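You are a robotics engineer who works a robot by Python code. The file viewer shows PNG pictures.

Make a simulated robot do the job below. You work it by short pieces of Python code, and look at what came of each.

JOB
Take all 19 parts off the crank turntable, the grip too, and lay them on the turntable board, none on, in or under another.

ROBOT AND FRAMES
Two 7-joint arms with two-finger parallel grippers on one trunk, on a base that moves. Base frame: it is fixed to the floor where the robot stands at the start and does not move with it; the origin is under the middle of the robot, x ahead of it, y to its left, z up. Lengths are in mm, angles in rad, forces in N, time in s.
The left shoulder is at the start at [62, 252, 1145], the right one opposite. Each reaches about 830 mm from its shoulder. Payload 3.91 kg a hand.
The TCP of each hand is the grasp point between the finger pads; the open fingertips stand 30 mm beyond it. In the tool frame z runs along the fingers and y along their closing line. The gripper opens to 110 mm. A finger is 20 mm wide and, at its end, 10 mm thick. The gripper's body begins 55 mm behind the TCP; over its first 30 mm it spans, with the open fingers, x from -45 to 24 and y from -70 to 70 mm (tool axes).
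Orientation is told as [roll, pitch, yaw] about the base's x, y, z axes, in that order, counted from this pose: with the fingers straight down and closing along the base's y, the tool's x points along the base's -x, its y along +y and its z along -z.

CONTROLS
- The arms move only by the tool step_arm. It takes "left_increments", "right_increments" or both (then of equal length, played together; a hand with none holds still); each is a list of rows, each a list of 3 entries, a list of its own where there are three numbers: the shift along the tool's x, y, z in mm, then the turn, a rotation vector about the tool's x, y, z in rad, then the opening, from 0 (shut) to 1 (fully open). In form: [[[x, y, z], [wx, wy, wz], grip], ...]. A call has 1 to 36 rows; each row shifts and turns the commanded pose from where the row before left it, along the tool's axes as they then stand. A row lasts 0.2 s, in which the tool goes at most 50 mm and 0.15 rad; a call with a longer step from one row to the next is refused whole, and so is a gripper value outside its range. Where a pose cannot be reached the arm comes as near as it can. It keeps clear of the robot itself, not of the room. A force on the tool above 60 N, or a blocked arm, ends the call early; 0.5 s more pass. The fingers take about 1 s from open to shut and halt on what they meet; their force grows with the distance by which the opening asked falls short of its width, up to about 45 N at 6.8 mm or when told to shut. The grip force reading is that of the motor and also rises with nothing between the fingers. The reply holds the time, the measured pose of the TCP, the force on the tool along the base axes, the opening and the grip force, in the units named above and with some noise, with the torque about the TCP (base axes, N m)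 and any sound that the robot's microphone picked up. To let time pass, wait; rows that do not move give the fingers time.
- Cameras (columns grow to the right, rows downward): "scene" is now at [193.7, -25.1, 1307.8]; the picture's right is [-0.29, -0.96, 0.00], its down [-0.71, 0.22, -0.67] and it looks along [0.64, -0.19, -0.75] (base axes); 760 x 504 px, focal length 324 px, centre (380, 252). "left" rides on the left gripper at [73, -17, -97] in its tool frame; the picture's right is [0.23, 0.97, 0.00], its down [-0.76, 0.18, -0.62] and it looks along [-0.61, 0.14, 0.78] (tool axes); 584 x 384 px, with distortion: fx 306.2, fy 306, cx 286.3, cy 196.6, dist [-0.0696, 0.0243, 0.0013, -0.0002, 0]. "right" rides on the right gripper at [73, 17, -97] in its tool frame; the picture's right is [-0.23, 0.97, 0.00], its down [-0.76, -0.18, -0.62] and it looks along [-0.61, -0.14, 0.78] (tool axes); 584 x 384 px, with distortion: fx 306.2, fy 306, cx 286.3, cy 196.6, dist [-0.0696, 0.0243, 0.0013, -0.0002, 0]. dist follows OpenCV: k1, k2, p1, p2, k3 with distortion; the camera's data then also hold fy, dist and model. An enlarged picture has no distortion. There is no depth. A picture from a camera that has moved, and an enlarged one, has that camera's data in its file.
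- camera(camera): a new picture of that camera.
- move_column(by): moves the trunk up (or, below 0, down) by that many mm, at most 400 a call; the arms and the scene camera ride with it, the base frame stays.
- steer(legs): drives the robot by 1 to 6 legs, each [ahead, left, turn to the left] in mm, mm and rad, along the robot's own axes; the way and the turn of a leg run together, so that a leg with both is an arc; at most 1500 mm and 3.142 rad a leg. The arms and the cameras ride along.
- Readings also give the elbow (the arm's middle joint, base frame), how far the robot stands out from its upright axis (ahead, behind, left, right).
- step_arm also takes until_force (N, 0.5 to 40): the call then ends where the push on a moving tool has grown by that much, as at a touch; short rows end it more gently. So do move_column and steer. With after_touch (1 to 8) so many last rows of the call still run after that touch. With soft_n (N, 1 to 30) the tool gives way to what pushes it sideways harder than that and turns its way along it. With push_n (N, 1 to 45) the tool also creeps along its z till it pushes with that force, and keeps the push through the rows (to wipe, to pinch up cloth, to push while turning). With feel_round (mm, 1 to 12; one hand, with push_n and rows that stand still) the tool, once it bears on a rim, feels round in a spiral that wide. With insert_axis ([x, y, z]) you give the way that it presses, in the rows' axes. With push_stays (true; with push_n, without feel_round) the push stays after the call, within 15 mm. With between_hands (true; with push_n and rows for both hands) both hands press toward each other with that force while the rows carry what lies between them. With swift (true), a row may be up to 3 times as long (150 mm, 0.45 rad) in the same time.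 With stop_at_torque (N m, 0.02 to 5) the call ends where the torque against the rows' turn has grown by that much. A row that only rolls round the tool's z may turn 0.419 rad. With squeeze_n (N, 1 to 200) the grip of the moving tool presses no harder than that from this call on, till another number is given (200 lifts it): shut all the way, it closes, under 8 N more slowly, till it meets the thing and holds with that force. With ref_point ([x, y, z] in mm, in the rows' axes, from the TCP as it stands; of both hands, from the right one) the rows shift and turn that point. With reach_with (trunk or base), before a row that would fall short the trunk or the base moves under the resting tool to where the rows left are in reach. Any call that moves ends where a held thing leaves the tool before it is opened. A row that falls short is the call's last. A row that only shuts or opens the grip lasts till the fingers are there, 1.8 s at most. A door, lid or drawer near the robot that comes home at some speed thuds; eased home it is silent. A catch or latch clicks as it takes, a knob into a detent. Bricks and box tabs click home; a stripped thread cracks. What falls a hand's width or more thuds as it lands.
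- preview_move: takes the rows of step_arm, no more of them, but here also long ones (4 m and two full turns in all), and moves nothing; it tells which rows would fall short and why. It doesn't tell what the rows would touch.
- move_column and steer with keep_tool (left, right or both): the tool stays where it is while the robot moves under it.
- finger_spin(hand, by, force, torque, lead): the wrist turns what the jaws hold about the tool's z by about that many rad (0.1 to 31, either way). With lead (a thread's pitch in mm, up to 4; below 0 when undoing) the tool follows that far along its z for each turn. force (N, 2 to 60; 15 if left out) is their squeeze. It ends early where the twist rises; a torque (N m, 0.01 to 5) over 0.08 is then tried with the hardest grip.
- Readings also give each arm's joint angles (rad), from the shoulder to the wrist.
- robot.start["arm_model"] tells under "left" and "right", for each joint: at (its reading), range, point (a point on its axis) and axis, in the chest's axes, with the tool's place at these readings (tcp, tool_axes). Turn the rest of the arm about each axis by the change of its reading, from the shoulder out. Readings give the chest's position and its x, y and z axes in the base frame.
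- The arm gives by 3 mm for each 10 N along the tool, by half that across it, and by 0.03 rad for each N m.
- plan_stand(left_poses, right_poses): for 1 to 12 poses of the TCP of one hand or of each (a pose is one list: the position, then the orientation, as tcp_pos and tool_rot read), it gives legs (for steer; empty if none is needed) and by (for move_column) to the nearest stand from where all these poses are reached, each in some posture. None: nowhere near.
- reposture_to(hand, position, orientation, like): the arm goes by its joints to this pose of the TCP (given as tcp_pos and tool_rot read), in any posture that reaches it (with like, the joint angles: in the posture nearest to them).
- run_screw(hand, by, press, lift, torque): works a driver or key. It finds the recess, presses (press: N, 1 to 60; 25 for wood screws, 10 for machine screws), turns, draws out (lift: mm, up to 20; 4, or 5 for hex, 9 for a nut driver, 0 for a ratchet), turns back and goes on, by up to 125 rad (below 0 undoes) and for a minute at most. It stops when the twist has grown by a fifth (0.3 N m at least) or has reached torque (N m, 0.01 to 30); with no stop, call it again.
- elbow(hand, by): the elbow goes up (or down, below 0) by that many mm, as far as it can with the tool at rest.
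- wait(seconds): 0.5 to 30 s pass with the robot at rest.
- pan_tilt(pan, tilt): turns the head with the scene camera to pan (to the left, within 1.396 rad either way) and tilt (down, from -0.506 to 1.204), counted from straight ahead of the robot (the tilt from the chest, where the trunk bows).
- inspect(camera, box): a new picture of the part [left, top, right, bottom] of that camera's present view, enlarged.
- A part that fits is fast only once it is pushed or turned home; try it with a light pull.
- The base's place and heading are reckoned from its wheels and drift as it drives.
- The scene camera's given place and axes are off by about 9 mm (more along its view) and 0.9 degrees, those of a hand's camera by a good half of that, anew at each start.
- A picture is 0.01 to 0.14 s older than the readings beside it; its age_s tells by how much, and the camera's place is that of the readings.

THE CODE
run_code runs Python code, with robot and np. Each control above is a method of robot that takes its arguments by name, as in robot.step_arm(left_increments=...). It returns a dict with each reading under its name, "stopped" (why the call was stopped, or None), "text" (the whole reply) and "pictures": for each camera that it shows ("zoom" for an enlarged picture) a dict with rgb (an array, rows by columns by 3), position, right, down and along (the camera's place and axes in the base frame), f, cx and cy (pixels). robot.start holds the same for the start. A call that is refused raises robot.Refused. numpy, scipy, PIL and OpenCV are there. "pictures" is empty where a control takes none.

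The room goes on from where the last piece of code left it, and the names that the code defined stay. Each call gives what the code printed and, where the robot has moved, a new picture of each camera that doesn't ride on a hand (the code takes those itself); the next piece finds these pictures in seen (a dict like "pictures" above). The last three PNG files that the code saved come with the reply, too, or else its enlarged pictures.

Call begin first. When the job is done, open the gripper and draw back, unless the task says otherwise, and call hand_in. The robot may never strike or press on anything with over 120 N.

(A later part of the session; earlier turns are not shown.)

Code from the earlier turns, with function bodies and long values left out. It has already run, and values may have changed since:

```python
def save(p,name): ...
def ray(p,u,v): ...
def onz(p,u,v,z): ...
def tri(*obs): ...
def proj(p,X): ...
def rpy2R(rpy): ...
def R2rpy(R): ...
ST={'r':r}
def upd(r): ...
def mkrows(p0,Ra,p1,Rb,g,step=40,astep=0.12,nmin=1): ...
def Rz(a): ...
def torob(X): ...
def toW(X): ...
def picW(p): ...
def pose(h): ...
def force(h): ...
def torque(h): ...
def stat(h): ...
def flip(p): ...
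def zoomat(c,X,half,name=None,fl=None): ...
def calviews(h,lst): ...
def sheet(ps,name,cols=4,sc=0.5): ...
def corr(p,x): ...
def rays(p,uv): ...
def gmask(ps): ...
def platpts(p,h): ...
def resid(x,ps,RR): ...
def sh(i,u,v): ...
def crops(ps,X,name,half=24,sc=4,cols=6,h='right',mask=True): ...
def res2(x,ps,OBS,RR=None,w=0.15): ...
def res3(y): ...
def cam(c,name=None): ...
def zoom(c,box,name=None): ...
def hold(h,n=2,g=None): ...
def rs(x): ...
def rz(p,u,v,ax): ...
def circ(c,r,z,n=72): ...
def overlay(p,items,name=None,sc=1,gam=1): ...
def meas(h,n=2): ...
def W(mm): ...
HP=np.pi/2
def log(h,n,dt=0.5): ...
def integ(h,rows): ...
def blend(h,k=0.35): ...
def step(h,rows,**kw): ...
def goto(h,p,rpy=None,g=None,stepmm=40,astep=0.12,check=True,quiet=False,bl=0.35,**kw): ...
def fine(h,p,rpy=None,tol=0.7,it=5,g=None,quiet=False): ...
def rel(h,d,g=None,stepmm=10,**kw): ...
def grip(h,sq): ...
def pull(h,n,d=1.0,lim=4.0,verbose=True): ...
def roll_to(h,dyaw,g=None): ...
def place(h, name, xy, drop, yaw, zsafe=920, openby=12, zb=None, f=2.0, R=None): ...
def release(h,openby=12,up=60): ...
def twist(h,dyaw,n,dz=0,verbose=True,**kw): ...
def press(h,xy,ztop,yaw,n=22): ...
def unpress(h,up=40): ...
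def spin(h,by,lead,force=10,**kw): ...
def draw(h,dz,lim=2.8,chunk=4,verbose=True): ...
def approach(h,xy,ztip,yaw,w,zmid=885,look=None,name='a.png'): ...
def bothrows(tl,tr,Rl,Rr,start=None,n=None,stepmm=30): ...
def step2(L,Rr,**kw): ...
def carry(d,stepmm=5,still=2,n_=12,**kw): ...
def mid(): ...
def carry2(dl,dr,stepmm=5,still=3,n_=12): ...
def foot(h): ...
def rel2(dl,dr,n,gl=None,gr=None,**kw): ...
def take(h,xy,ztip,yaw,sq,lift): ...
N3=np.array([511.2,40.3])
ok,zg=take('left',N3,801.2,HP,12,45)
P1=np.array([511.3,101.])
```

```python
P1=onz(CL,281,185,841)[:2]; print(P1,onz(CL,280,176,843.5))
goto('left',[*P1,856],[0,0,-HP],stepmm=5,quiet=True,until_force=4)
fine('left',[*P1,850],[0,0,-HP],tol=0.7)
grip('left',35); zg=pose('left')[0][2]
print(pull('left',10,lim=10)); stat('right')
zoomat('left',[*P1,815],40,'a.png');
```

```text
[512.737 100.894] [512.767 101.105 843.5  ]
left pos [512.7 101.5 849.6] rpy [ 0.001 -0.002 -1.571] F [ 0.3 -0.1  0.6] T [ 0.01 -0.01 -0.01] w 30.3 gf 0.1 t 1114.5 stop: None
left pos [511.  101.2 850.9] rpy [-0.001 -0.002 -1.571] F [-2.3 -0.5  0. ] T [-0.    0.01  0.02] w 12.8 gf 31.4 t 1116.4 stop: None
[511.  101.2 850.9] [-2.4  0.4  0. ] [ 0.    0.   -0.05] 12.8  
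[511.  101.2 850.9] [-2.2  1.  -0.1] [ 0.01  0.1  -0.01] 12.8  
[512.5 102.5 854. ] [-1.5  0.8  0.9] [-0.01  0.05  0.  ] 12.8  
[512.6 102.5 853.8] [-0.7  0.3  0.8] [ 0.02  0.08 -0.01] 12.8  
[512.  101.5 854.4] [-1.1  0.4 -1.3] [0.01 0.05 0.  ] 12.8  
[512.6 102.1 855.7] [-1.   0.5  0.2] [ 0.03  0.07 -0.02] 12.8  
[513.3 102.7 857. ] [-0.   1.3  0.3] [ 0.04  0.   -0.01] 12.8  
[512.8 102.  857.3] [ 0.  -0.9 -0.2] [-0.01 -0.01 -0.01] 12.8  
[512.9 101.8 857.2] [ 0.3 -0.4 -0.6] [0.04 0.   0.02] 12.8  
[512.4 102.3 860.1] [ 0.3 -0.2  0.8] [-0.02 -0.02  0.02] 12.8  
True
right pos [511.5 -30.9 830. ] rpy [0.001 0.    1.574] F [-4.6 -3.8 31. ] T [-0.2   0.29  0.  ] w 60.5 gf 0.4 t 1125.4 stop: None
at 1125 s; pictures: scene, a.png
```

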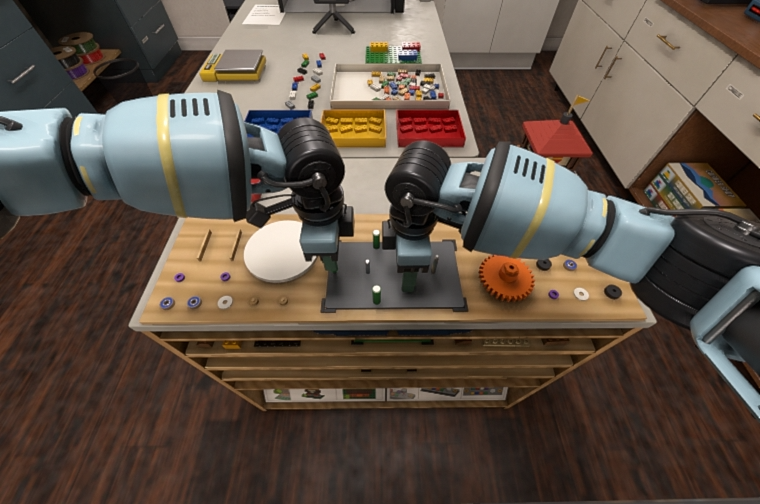

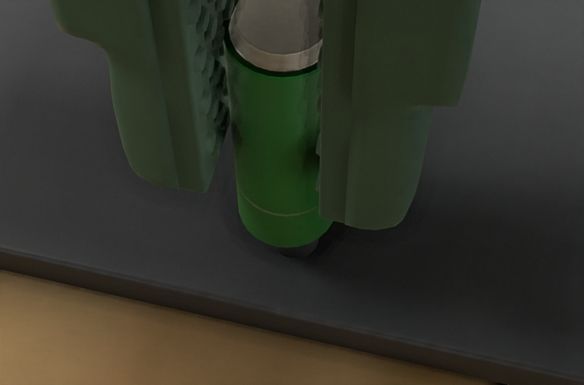

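```python
ok=draw('left',22,verbose=False,lim=6)
zoomat('left',[*P1,815],45,'a.png'); zoomat('scene',[*P1,815],55,'b.png');
```

```text
left pos [513.2 102.2 882.7] rpy [-0.     0.001 -1.573] F [-0.2  0.6  0.6] T [-0.    0.01 -0.02] w 12.8 gf 31.0 t 1132.1 stop: None
at 1132 s; pictures: scene, a.png, b.png
```

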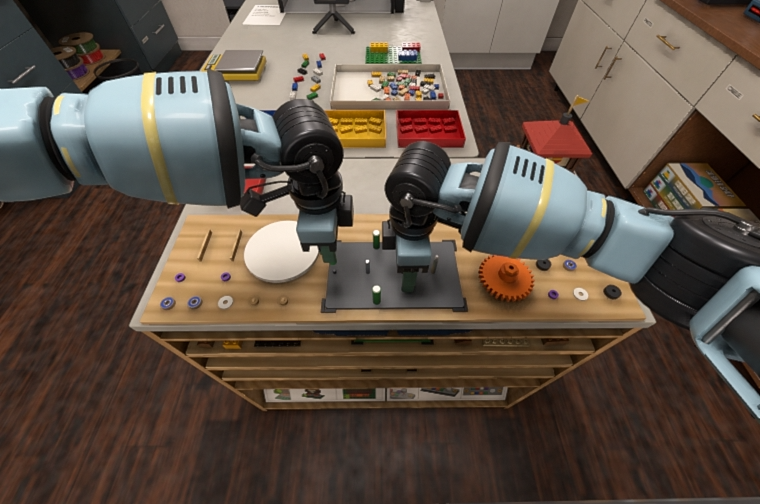

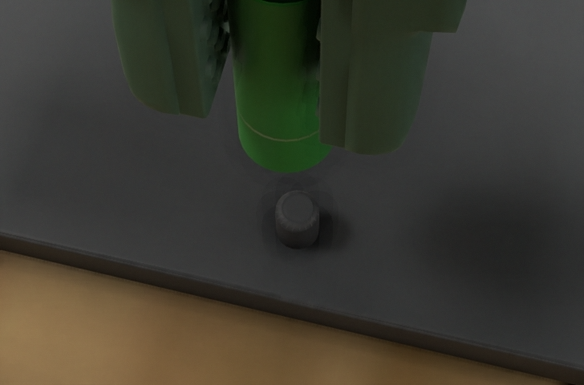

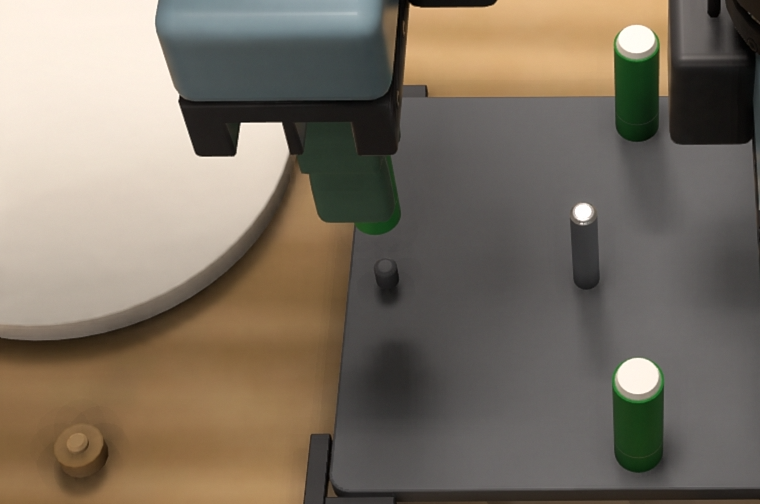

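```python
r=place('left','post1',[608,321],zg-800,-HP,zsafe=925)
hold('left',2); stat('left')
zoomat('left',[608,321,805],50,'a.png');
```

```text
left pos [607.6 320.5 842.5] rpy [-0.     0.001 -1.573] F [-0.5 -0.3 -0.8] T [ 0.   -0.01  0.02] w 12.8 gf 31.1 t 1139.8 stop: stopped in row 13 (left hand): the force on the tool changed by as much as was asked; the commanded pose now lies on the row's line, as far along as the tool got
expected touch at 842.7
left pos [607.8 320.7 842.7] rpy [-0.     0.001 -1.573] F [-0.8  0.2 -0.8] T [ 0.01  0.03 -0.04] w 12.8 gf 31.2 t 1140.3 stop: None
at 1140 s; pictures: scene, a.png
```

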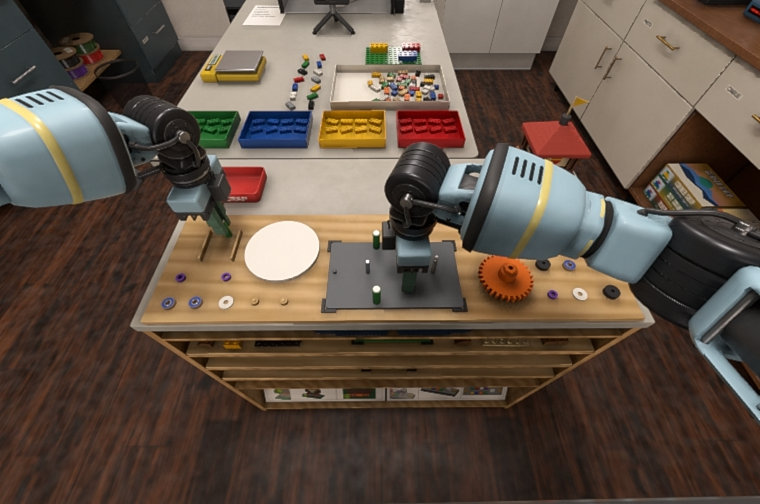

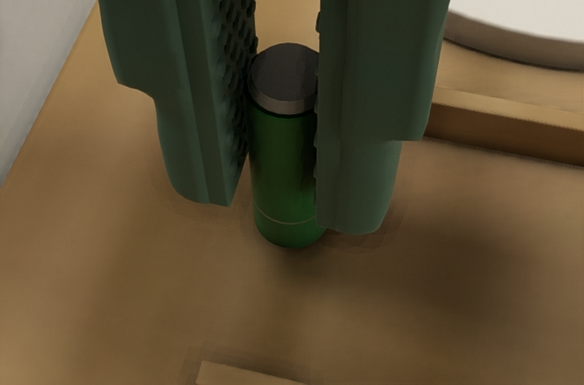

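```python
release('left',openby=18,up=85)
zoomat('left',[608,321,810],50,'b.png')
unpress('right',up=100)
goto('right',[450,-290,980],[0,0,HP],quiet=True)
P2=np.array([569.5,25.3])
approach('left',P2,None,-HP,30,zmid=885,look=[(7,841),(7,800)])
print(ST['r']['left_joint angles'])
```

```text
left pos [607.3 320.6 842.8] rpy [ 0.005  0.001 -1.572] F [-1.4  0.3  0.1] T [ 0.01  0.   -0.01] w 30.6 gf 0.1 t 1142.1 stop: None
[1.981, 0.08, -1.768, 1.148, -1.518, 1.372, 2.637]
at 1154 s; pictures: scene, b.png, a.png
```

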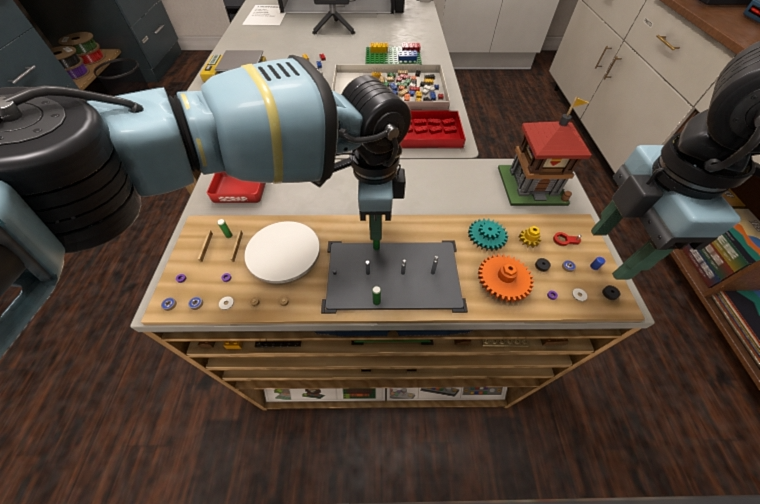

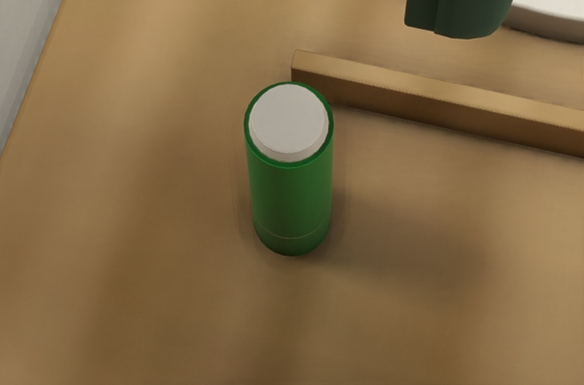

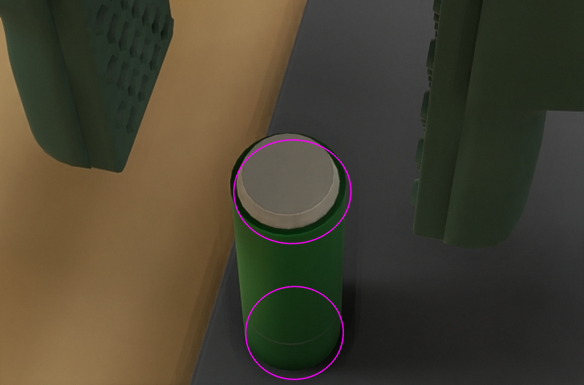

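```python
P2=onz(CL,289,184,841)[:2]+[-0.8,0.3]; print(P2)
goto('left',[*P2,856],[0,0,-HP],stepmm=5,quiet=True,until_force=4)
fine('left',[*P2,850],[0,0,-HP],tol=0.7)
grip('left',20); zg=pose('left')[0][2]
ok=draw('left',10,chunk=2,lim=2.2)
zoomat('left',[*P2,812],45,'a.png'); zoomat('scene',[511,0,810],150,'b.png');
```

```text
[569.241  24.895]
left pos [570.7  25.2 850.6] rpy [-0.001 -0.001 -1.567] F [ 0.3  0.1 -0.7] T [ 0.    0.02 -0.01] w 30.6 gf 0.1 t 1160.5 stop: None
left pos [570.8  24.6 850.7] rpy [ 0.004 -0.002 -1.572] F [ 2.3 -0.5  1.1] T [-0.02  0.02  0.02] w 12.4 gf 17.9 t 1162.6 stop: None
([569.9, 24.6, 850.3], [-0.3, -0.7, -2.6])
left pos [569.9  24.6 850.3] rpy [ 0.006 -0.001 -1.572] F [-0.3 -0.7 -2.6] T [ 0.02 -0.14  0.01] w 12.4 gf 17.9 t 1163.7 stop: None
at 1164 s; pictures: scene, a.png, b.png
```

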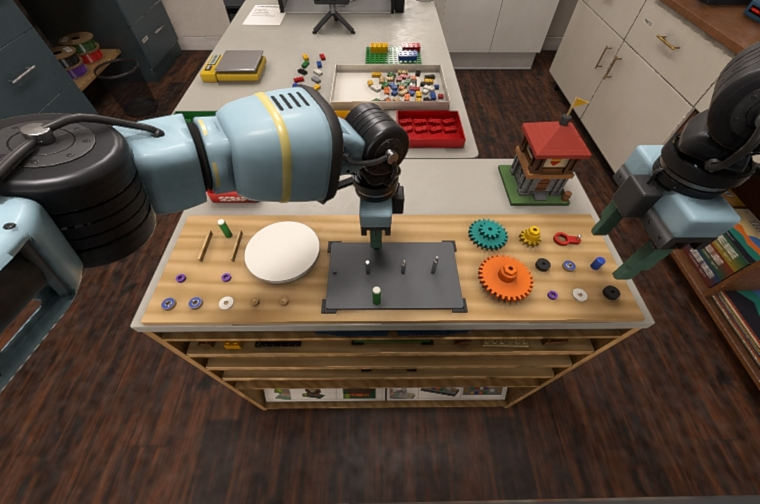

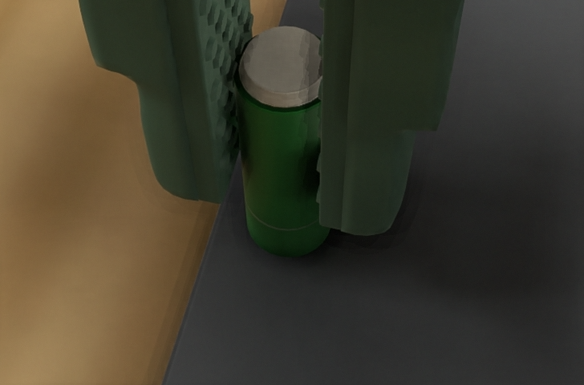

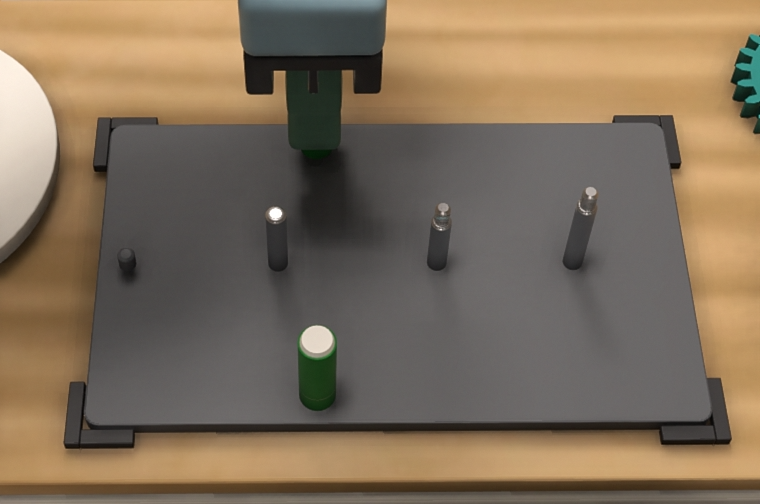

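```python
rel('left',[0,0,-1.3]); hold('left',3); stat('left')
goto('right',[520,-110,905],[0,0,HP],g=W(70),quiet=True)
goto('right',[520,-88,890],[0,0,HP],quiet=True)
goto('right',[520,-88,845],[0,0,HP],stepmm=8,until_force=5,quiet=True)
press('right',[520,-88],800,HP,n=33)
stat('left')
grip('left',35)
print(pull('left',10,lim=8)); stat('right')
zoomat('left',[*P2,812],45,'a.png');
```

```text
left pos [570.2  25.3 850. ] rpy [ 0.004 -0.002 -1.572] F [ 3.6 -0.3 -0.7] T [ 0.02 -0.02  0.01] w 12.4 gf 18.1 t 1164.8 stop: None
right pos [519.4 -88.1 829.3] rpy [-0.003  0.003  1.566] F [-0.2 -1.4 -0.4] T [-0.01  0.02 -0.02] w 70.5 gf 0.0 t 1173.3 stop: stopped in row 7 (right hand): the force on the tool changed by as much as was asked; the commanded pose now lies on the row's line, as far along as the tool got
right pos [519.4 -88.2 829. ] rpy [-0.002  0.002  1.566] F [-2.8 -5.9 33.3] T [-0.1   0.47  0.05] w 70.5 gf 0.1 t 1175.0 stop: None
left pos [570.1  25.3 849.8] rpy [ 0.006 -0.002 -1.572] F [ 4.6 -0.6  0.1] T [-0.01 -0.   -0.02] w 12.4 gf 17.9 t 1175.0 stop: None
left pos [570.   25.4 849.8] rpy [ 0.007 -0.002 -1.569] F [ 5.2 -0.9  0.3] T [-0.01 -0.    0.03] w 12.3 gf 45.3 t 1176.2 stop: None
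[570.   25.4 849.8] [ 5.6 -0.1 -3.2] [-0.04 -0.03 -0.02] 12.3  
[570.   25.4 849.8] [ 4.7 -1.4 -4.2] [-0.06  0.04  0.01] 12.3  
[568.   25.8 853.2] [ 2.9  0.3 -0.5] [ 0.01 -0.14  0.02] 12.3  
[568.5  25.6 852.4] [ 3.8  0.2 -1.8] [-0.   -0.16  0.02] 12.3  
[568.8  25.1 854.8] [ 2.6  0.3 -0.4] [-0.01 -0.1  -0.02] 12.3  
[569.3  25.  854.7] [ 0.1 -0.7 -0.9] [ 0.02 -0.02  0.02] 12.3  
[570.2  25.3 856.5] [-0.1  0.6 -0.3] [0.   0.   0.01] 12.3  
[570.2  25.  857.8] [-0.8 -0.1  0.3] [-0.02 -0.02 -0.04] 12.3  
[568.   24.4 859.4] [ 1.4 -0.1 -0.2] [ 0.05 -0.01 -0.01] 12.3  
[568.2  24.  861. ] [ 0.3 -0.6 -0.9] [ 0.01  0.   -0.01] 12.3  
True
right pos [519.5 -88.1 829. ] rpy [-0.002  0.     1.566] F [-2.4 -5.1 31.7] T [-0.09  0.52  0.03] w 70.5 gf 0.0 t 1185.9 stop: None
at 1186 s; pictures: scene, a.png
```

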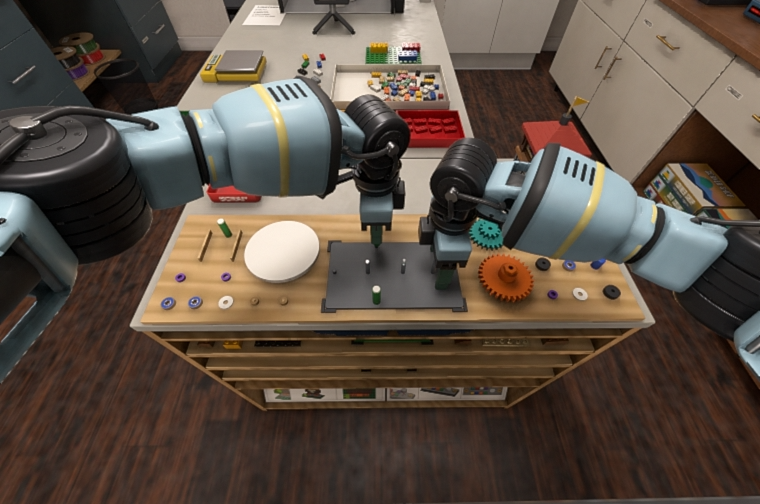

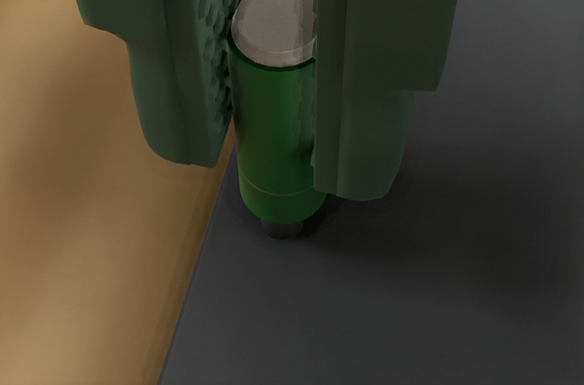

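```python
ok=draw('left',14,verbose=False,lim=5)
if ok:
    goto('left',[569,60,915],quiet=True)
    r=place('left','post2',[508,338],zg-800,-HP,zsafe=925)
    zoomat('left',[508,338,805],50,'a.png');
```

```text
left pos [568.2  24.7 879.7] rpy [ 0.008 -0.004 -1.573] F [ 0.8  0.4 -0.5] T [-0.01  0.03  0.04] w 12.3 gf 45.1 t 1191.4 stop: None
left pos [507.7 337.4 841.2] rpy [-0.002  0.    -1.571] F [ 0.3  0.7 -0.5] T [-0.06 -0.    0.  ] w 12.3 gf 45.3 t 1199.3 stop: stopped in row 9 (left hand): the force on the tool changed by as much as was asked; the commanded pose now lies on the row's line, as far along as the tool got
expected touch at 842.5
at 1199 s; pictures: scene, a.png
```

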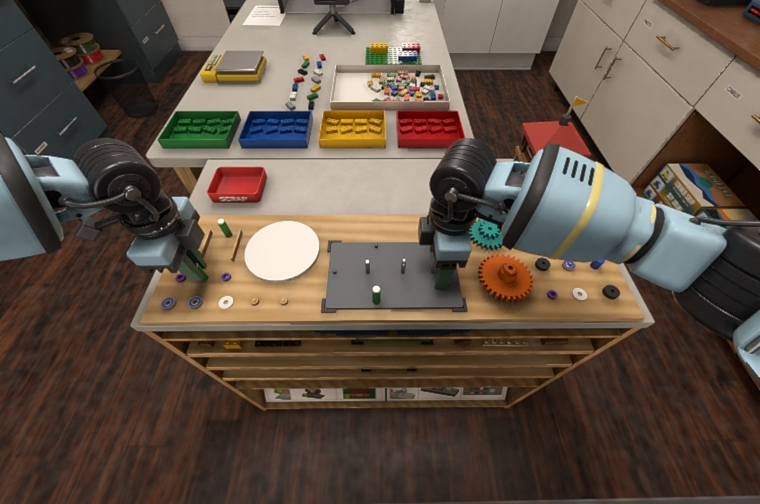

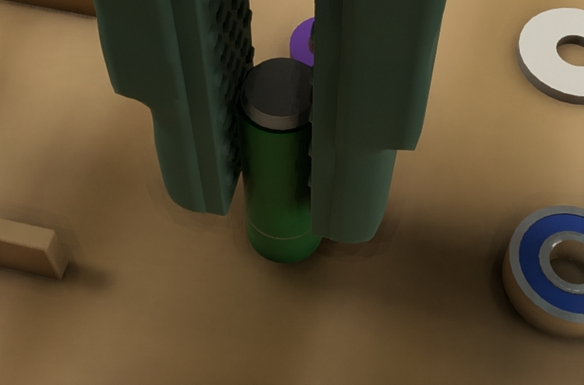

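```python
release('left',openby=18,up=85)
zoomat('left',[508,338,810],50,'b.png')
P3=np.array([453.,25.8])
goto('left',[453,70,925],[0,0,-HP],g=W(30),quiet=True)
approach('left',P3,None,-HP,30,zmid=885,look=[(7,841),(7,800)])
print(ST['r']['left_joint angles']); stat('left'); stat('right')
```

```text
left pos [507.9 337.3 842.7] rpy [ 0.     0.    -1.571] F [-0.1  0.2 -0.1] T [-0.02  0.02  0.02] w 30.1 gf 0.1 t 1200.9 stop: None
[2.239, 0.138, -2.061, 1.688, -1.384, 1.1, 3.018]
left pos [453.8  27.5 884.3] rpy [ 0.001 -0.001 -1.571] F [ 0.4 -0.1  0.4] T [ 0.02  0.01 -0.01] w 30.1 gf 0.1 t 1208.7 stop: None
right pos [519.6 -87.8 829. ] rpy [-0.002  0.     1.566] F [-2.3 -4.8 32.7] T [-0.1   0.53  0.04] w 70.5 gf 0.1 t 1208.7 stop: None
at 1209 s; pictures: scene, b.png, a.png
```

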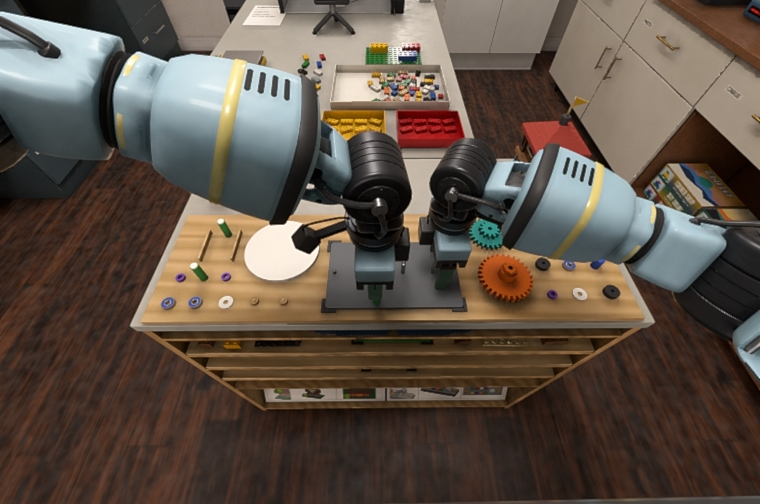

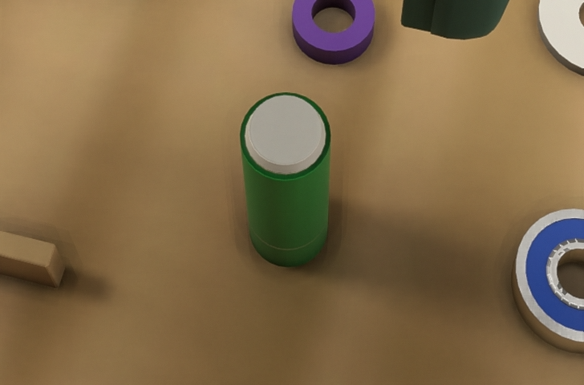

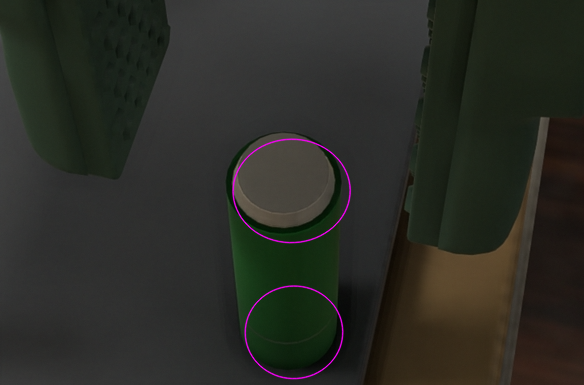

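```python
P3=onz(CL,284,183,841)[:2]+[-0.4,0.3]; print(P3)
yw=-HP-0.13
goto('left',[*P3,880],[0,0,yw],quiet=True)
goto('left',[*P3,856],[0,0,yw],stepmm=5,quiet=True,until_force=4)
fine('left',[*P3,850],[0,0,yw],tol=0.7)
grip('left',35); zg=pose('left')[0][2]
print(pull('left',11,lim=8)); stat('right')
zoomat('left',[*P3,812],45,'a.png');
```

```text
[453.607  25.489]
left pos [453.2  25.5 850. ] rpy [-0.004 -0.001 -1.699] F [ 0.7  0.2 -0.7] T [-0.01 -0.   -0.01] w 30.1 gf 0.2 t 1214.9 stop: None
left pos [453.5  25.4 850.1] rpy [ 0.004  0.002 -1.698] F [ 1.9 -0.3  0.1] T [0.05 0.05 0.01] w 12.8 gf 30.9 t 1216.7 stop: None
[453.5  25.4 850.1] [ 3.1 -0.7 -1.2] [-0.02  0.03  0.02] 12.8  
[453.5  25.4 850.1] [ 3.6 -1.  -1.7] [0.01 0.01 0.03] 12.8  
[453.4  25.5 850.1] [ 3.4 -1.1 -5.5] [-0.04 -0.03 -0.01] 12.8  
[453.2  26.1 853.9] [ 2.3  0.  -1.1] [-0.02 -0.12 -0.02] 12.8  
[452.7  24.3 854.8] [ 2.  -0.8 -1.8] [-0.02 -0.07  0.02] 12.8  
[452.6  24.5 855.7] [ 2.  -0.8 -0.2] [-0.04 -0.08 -0.02] 12.8  
[451.9  25.3 857.8] [ 0.1 -0.1 -0.3] [0.01 0.01 0.02] 12.8  
[452.2  25.  857. ] [ 1.4  0.3 -0.3] [ 0.01 -0.06  0.01] 12.8  
[452.9  23.7 859.7] [-0.1  0.2 -0.3] [-0.02  0.02 -0.03] 12.8  
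[452.   24.7 860.8] [ 1.1 -0.3 -0.9] [0.   0.02 0.  ] 12.8  
[451.5  25.3 860.5] [-0.2 -1.  -0.3] [-0.    0.01  0.  ] 12.8  
True
right pos [519.7 -87.7 829. ] rpy [-0.002  0.     1.566] F [-1.9 -5.1 32.4] T [-0.06  0.52  0.07] w 70.5 gf 0.0 t 1226.6 stop: None
at 1227 s; pictures: scene, a.png
```

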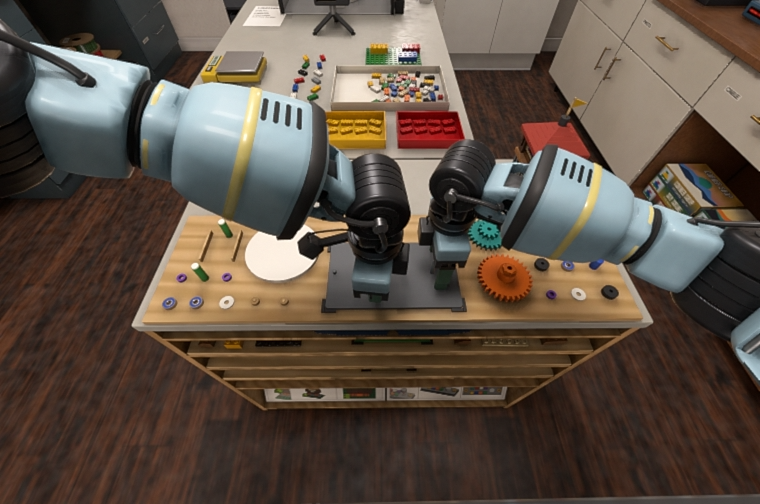

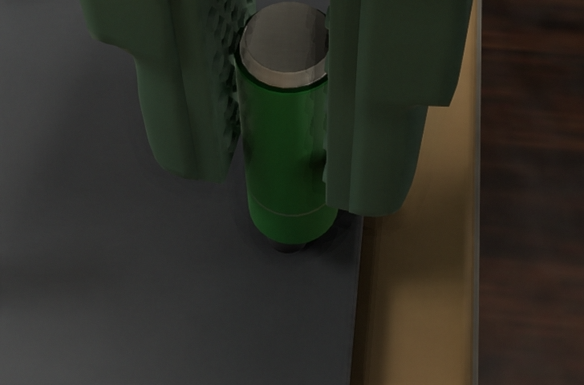

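```python
ok=draw('left',14,verbose=False,lim=5)
if ok:
    goto('left',[460,60,915],quiet=True)
    r=place('left','post3',[557,319],zg-800,-HP,zsafe=930)
    zoomat('left',[557,319,805],70,'a.png');
```

```text
left pos [452.8  25.  876.2] rpy [ 0.005  0.002 -1.697] F [ 0.1 -0.3 -1.2] T [ 0.01  0.03 -0.01] w 12.8 gf 30.9 t 1231.0 stop: None
left pos [555.7 319.8 842.8] rpy [-0.001 -0.001 -1.564] F [ 0.  -0.4  0.1] T [ 0.   -0.01  0.02] w 12.8 gf 30.2 t 1240.2 stop: stopped in row 12 (left hand): the force on the tool changed by as much as was asked; the commanded pose now lies on the row's line, as far along as the tool got
expected touch at 841.9
at 1240 s; pictures: scene, a.png
```

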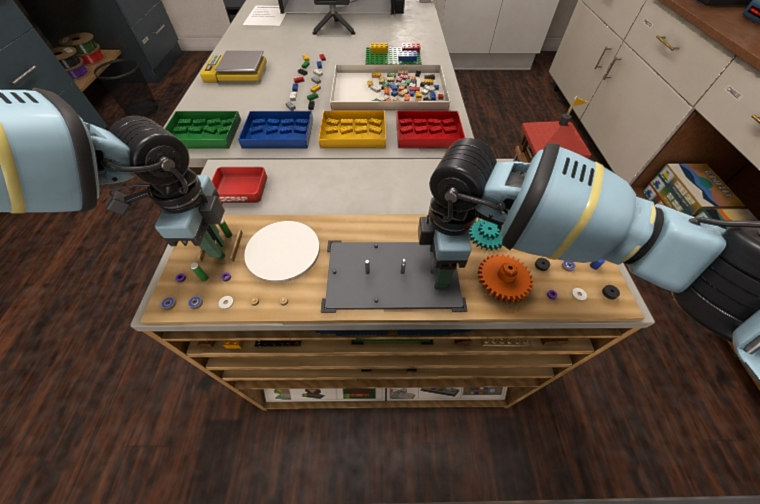

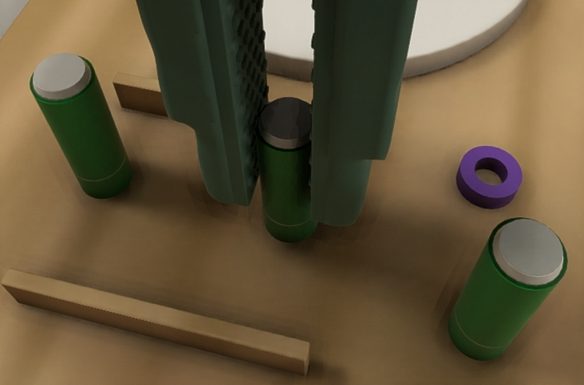

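```python
release('left',openby=14,up=120)
unpress('right',up=110)
goto('left',[400,400,1040],[0,0,-HP],g=1,quiet=True)
goto('right',[400,-400,1040],[0,0,HP],g=1,quiet=True)
upd(robot.wait(seconds=3)); stat('left');stat('right')
zoom('scene',[125,205,330,335],'a.png');zoom('scene',[305,215,485,330],'b.png');zoom('scene',[455,205,655,335],'c.png');
```

```text
left pos [555.9 320.1 843.2] rpy [ 0.004  0.    -1.565] F [0.2 0.7 0.2] T [0.03 0.   0.02] w 26.7 gf 0.0 t 1241.7 stop: None
left pos [ 404.6  398.5 1039.9] rpy [-0.001 -0.002 -1.574] F [-0.6  0.6  0.1] T [0.03 0.04 0.  ] w 110.1 gf 0.1 t 1253.5 stop: None
right pos [ 400.8 -399.9 1040.1] rpy [ 0.002 -0.002  1.575] F [-0.8  0.4  0.3] T [ 0.04  0.01 -0.01] w 109.9 gf 0.1 t 1253.5 stop: None
at 1254 s; pictures: scene, a.png, b.png, c.png
```

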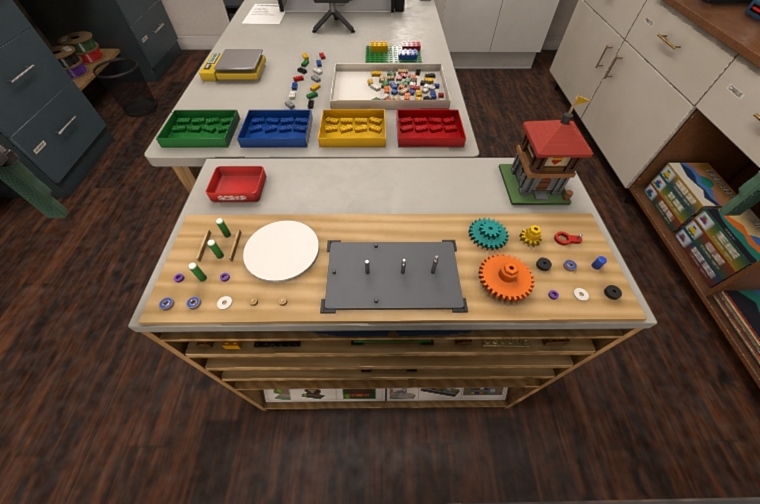

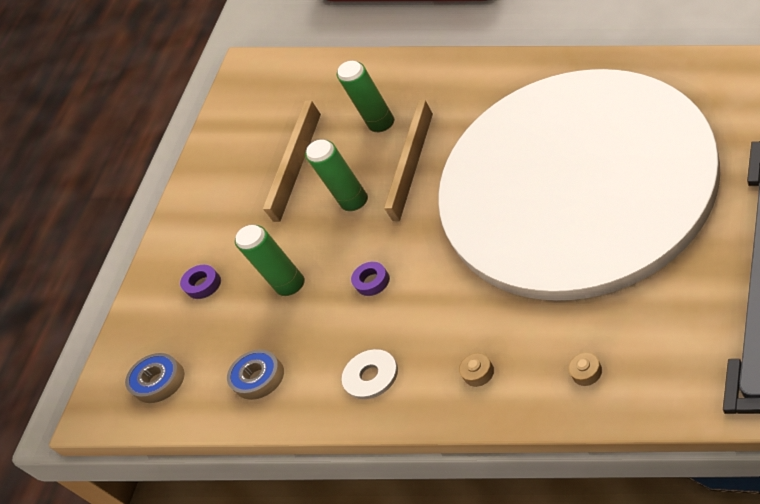

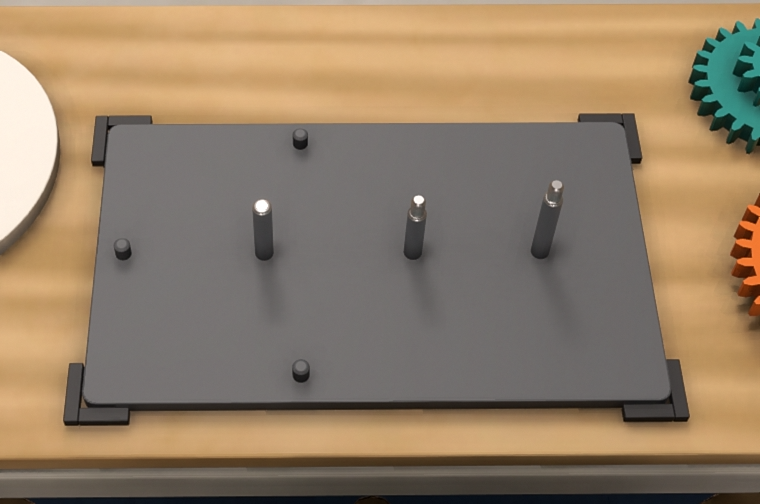

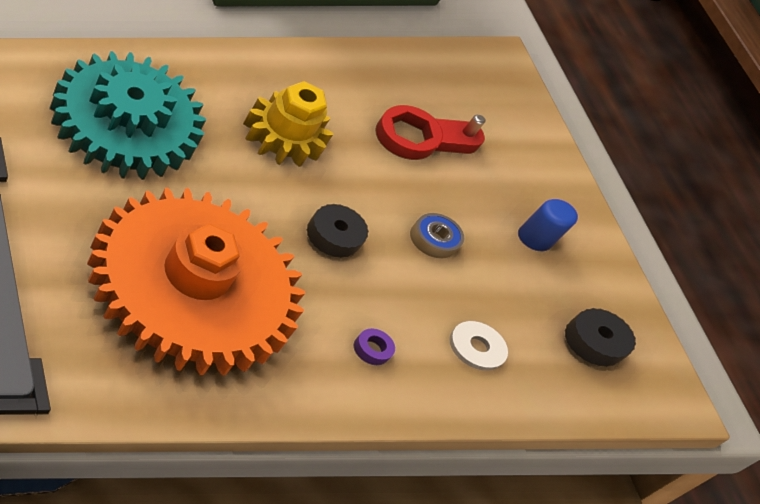

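Request:
hand_in()

```text
Handed in.
```

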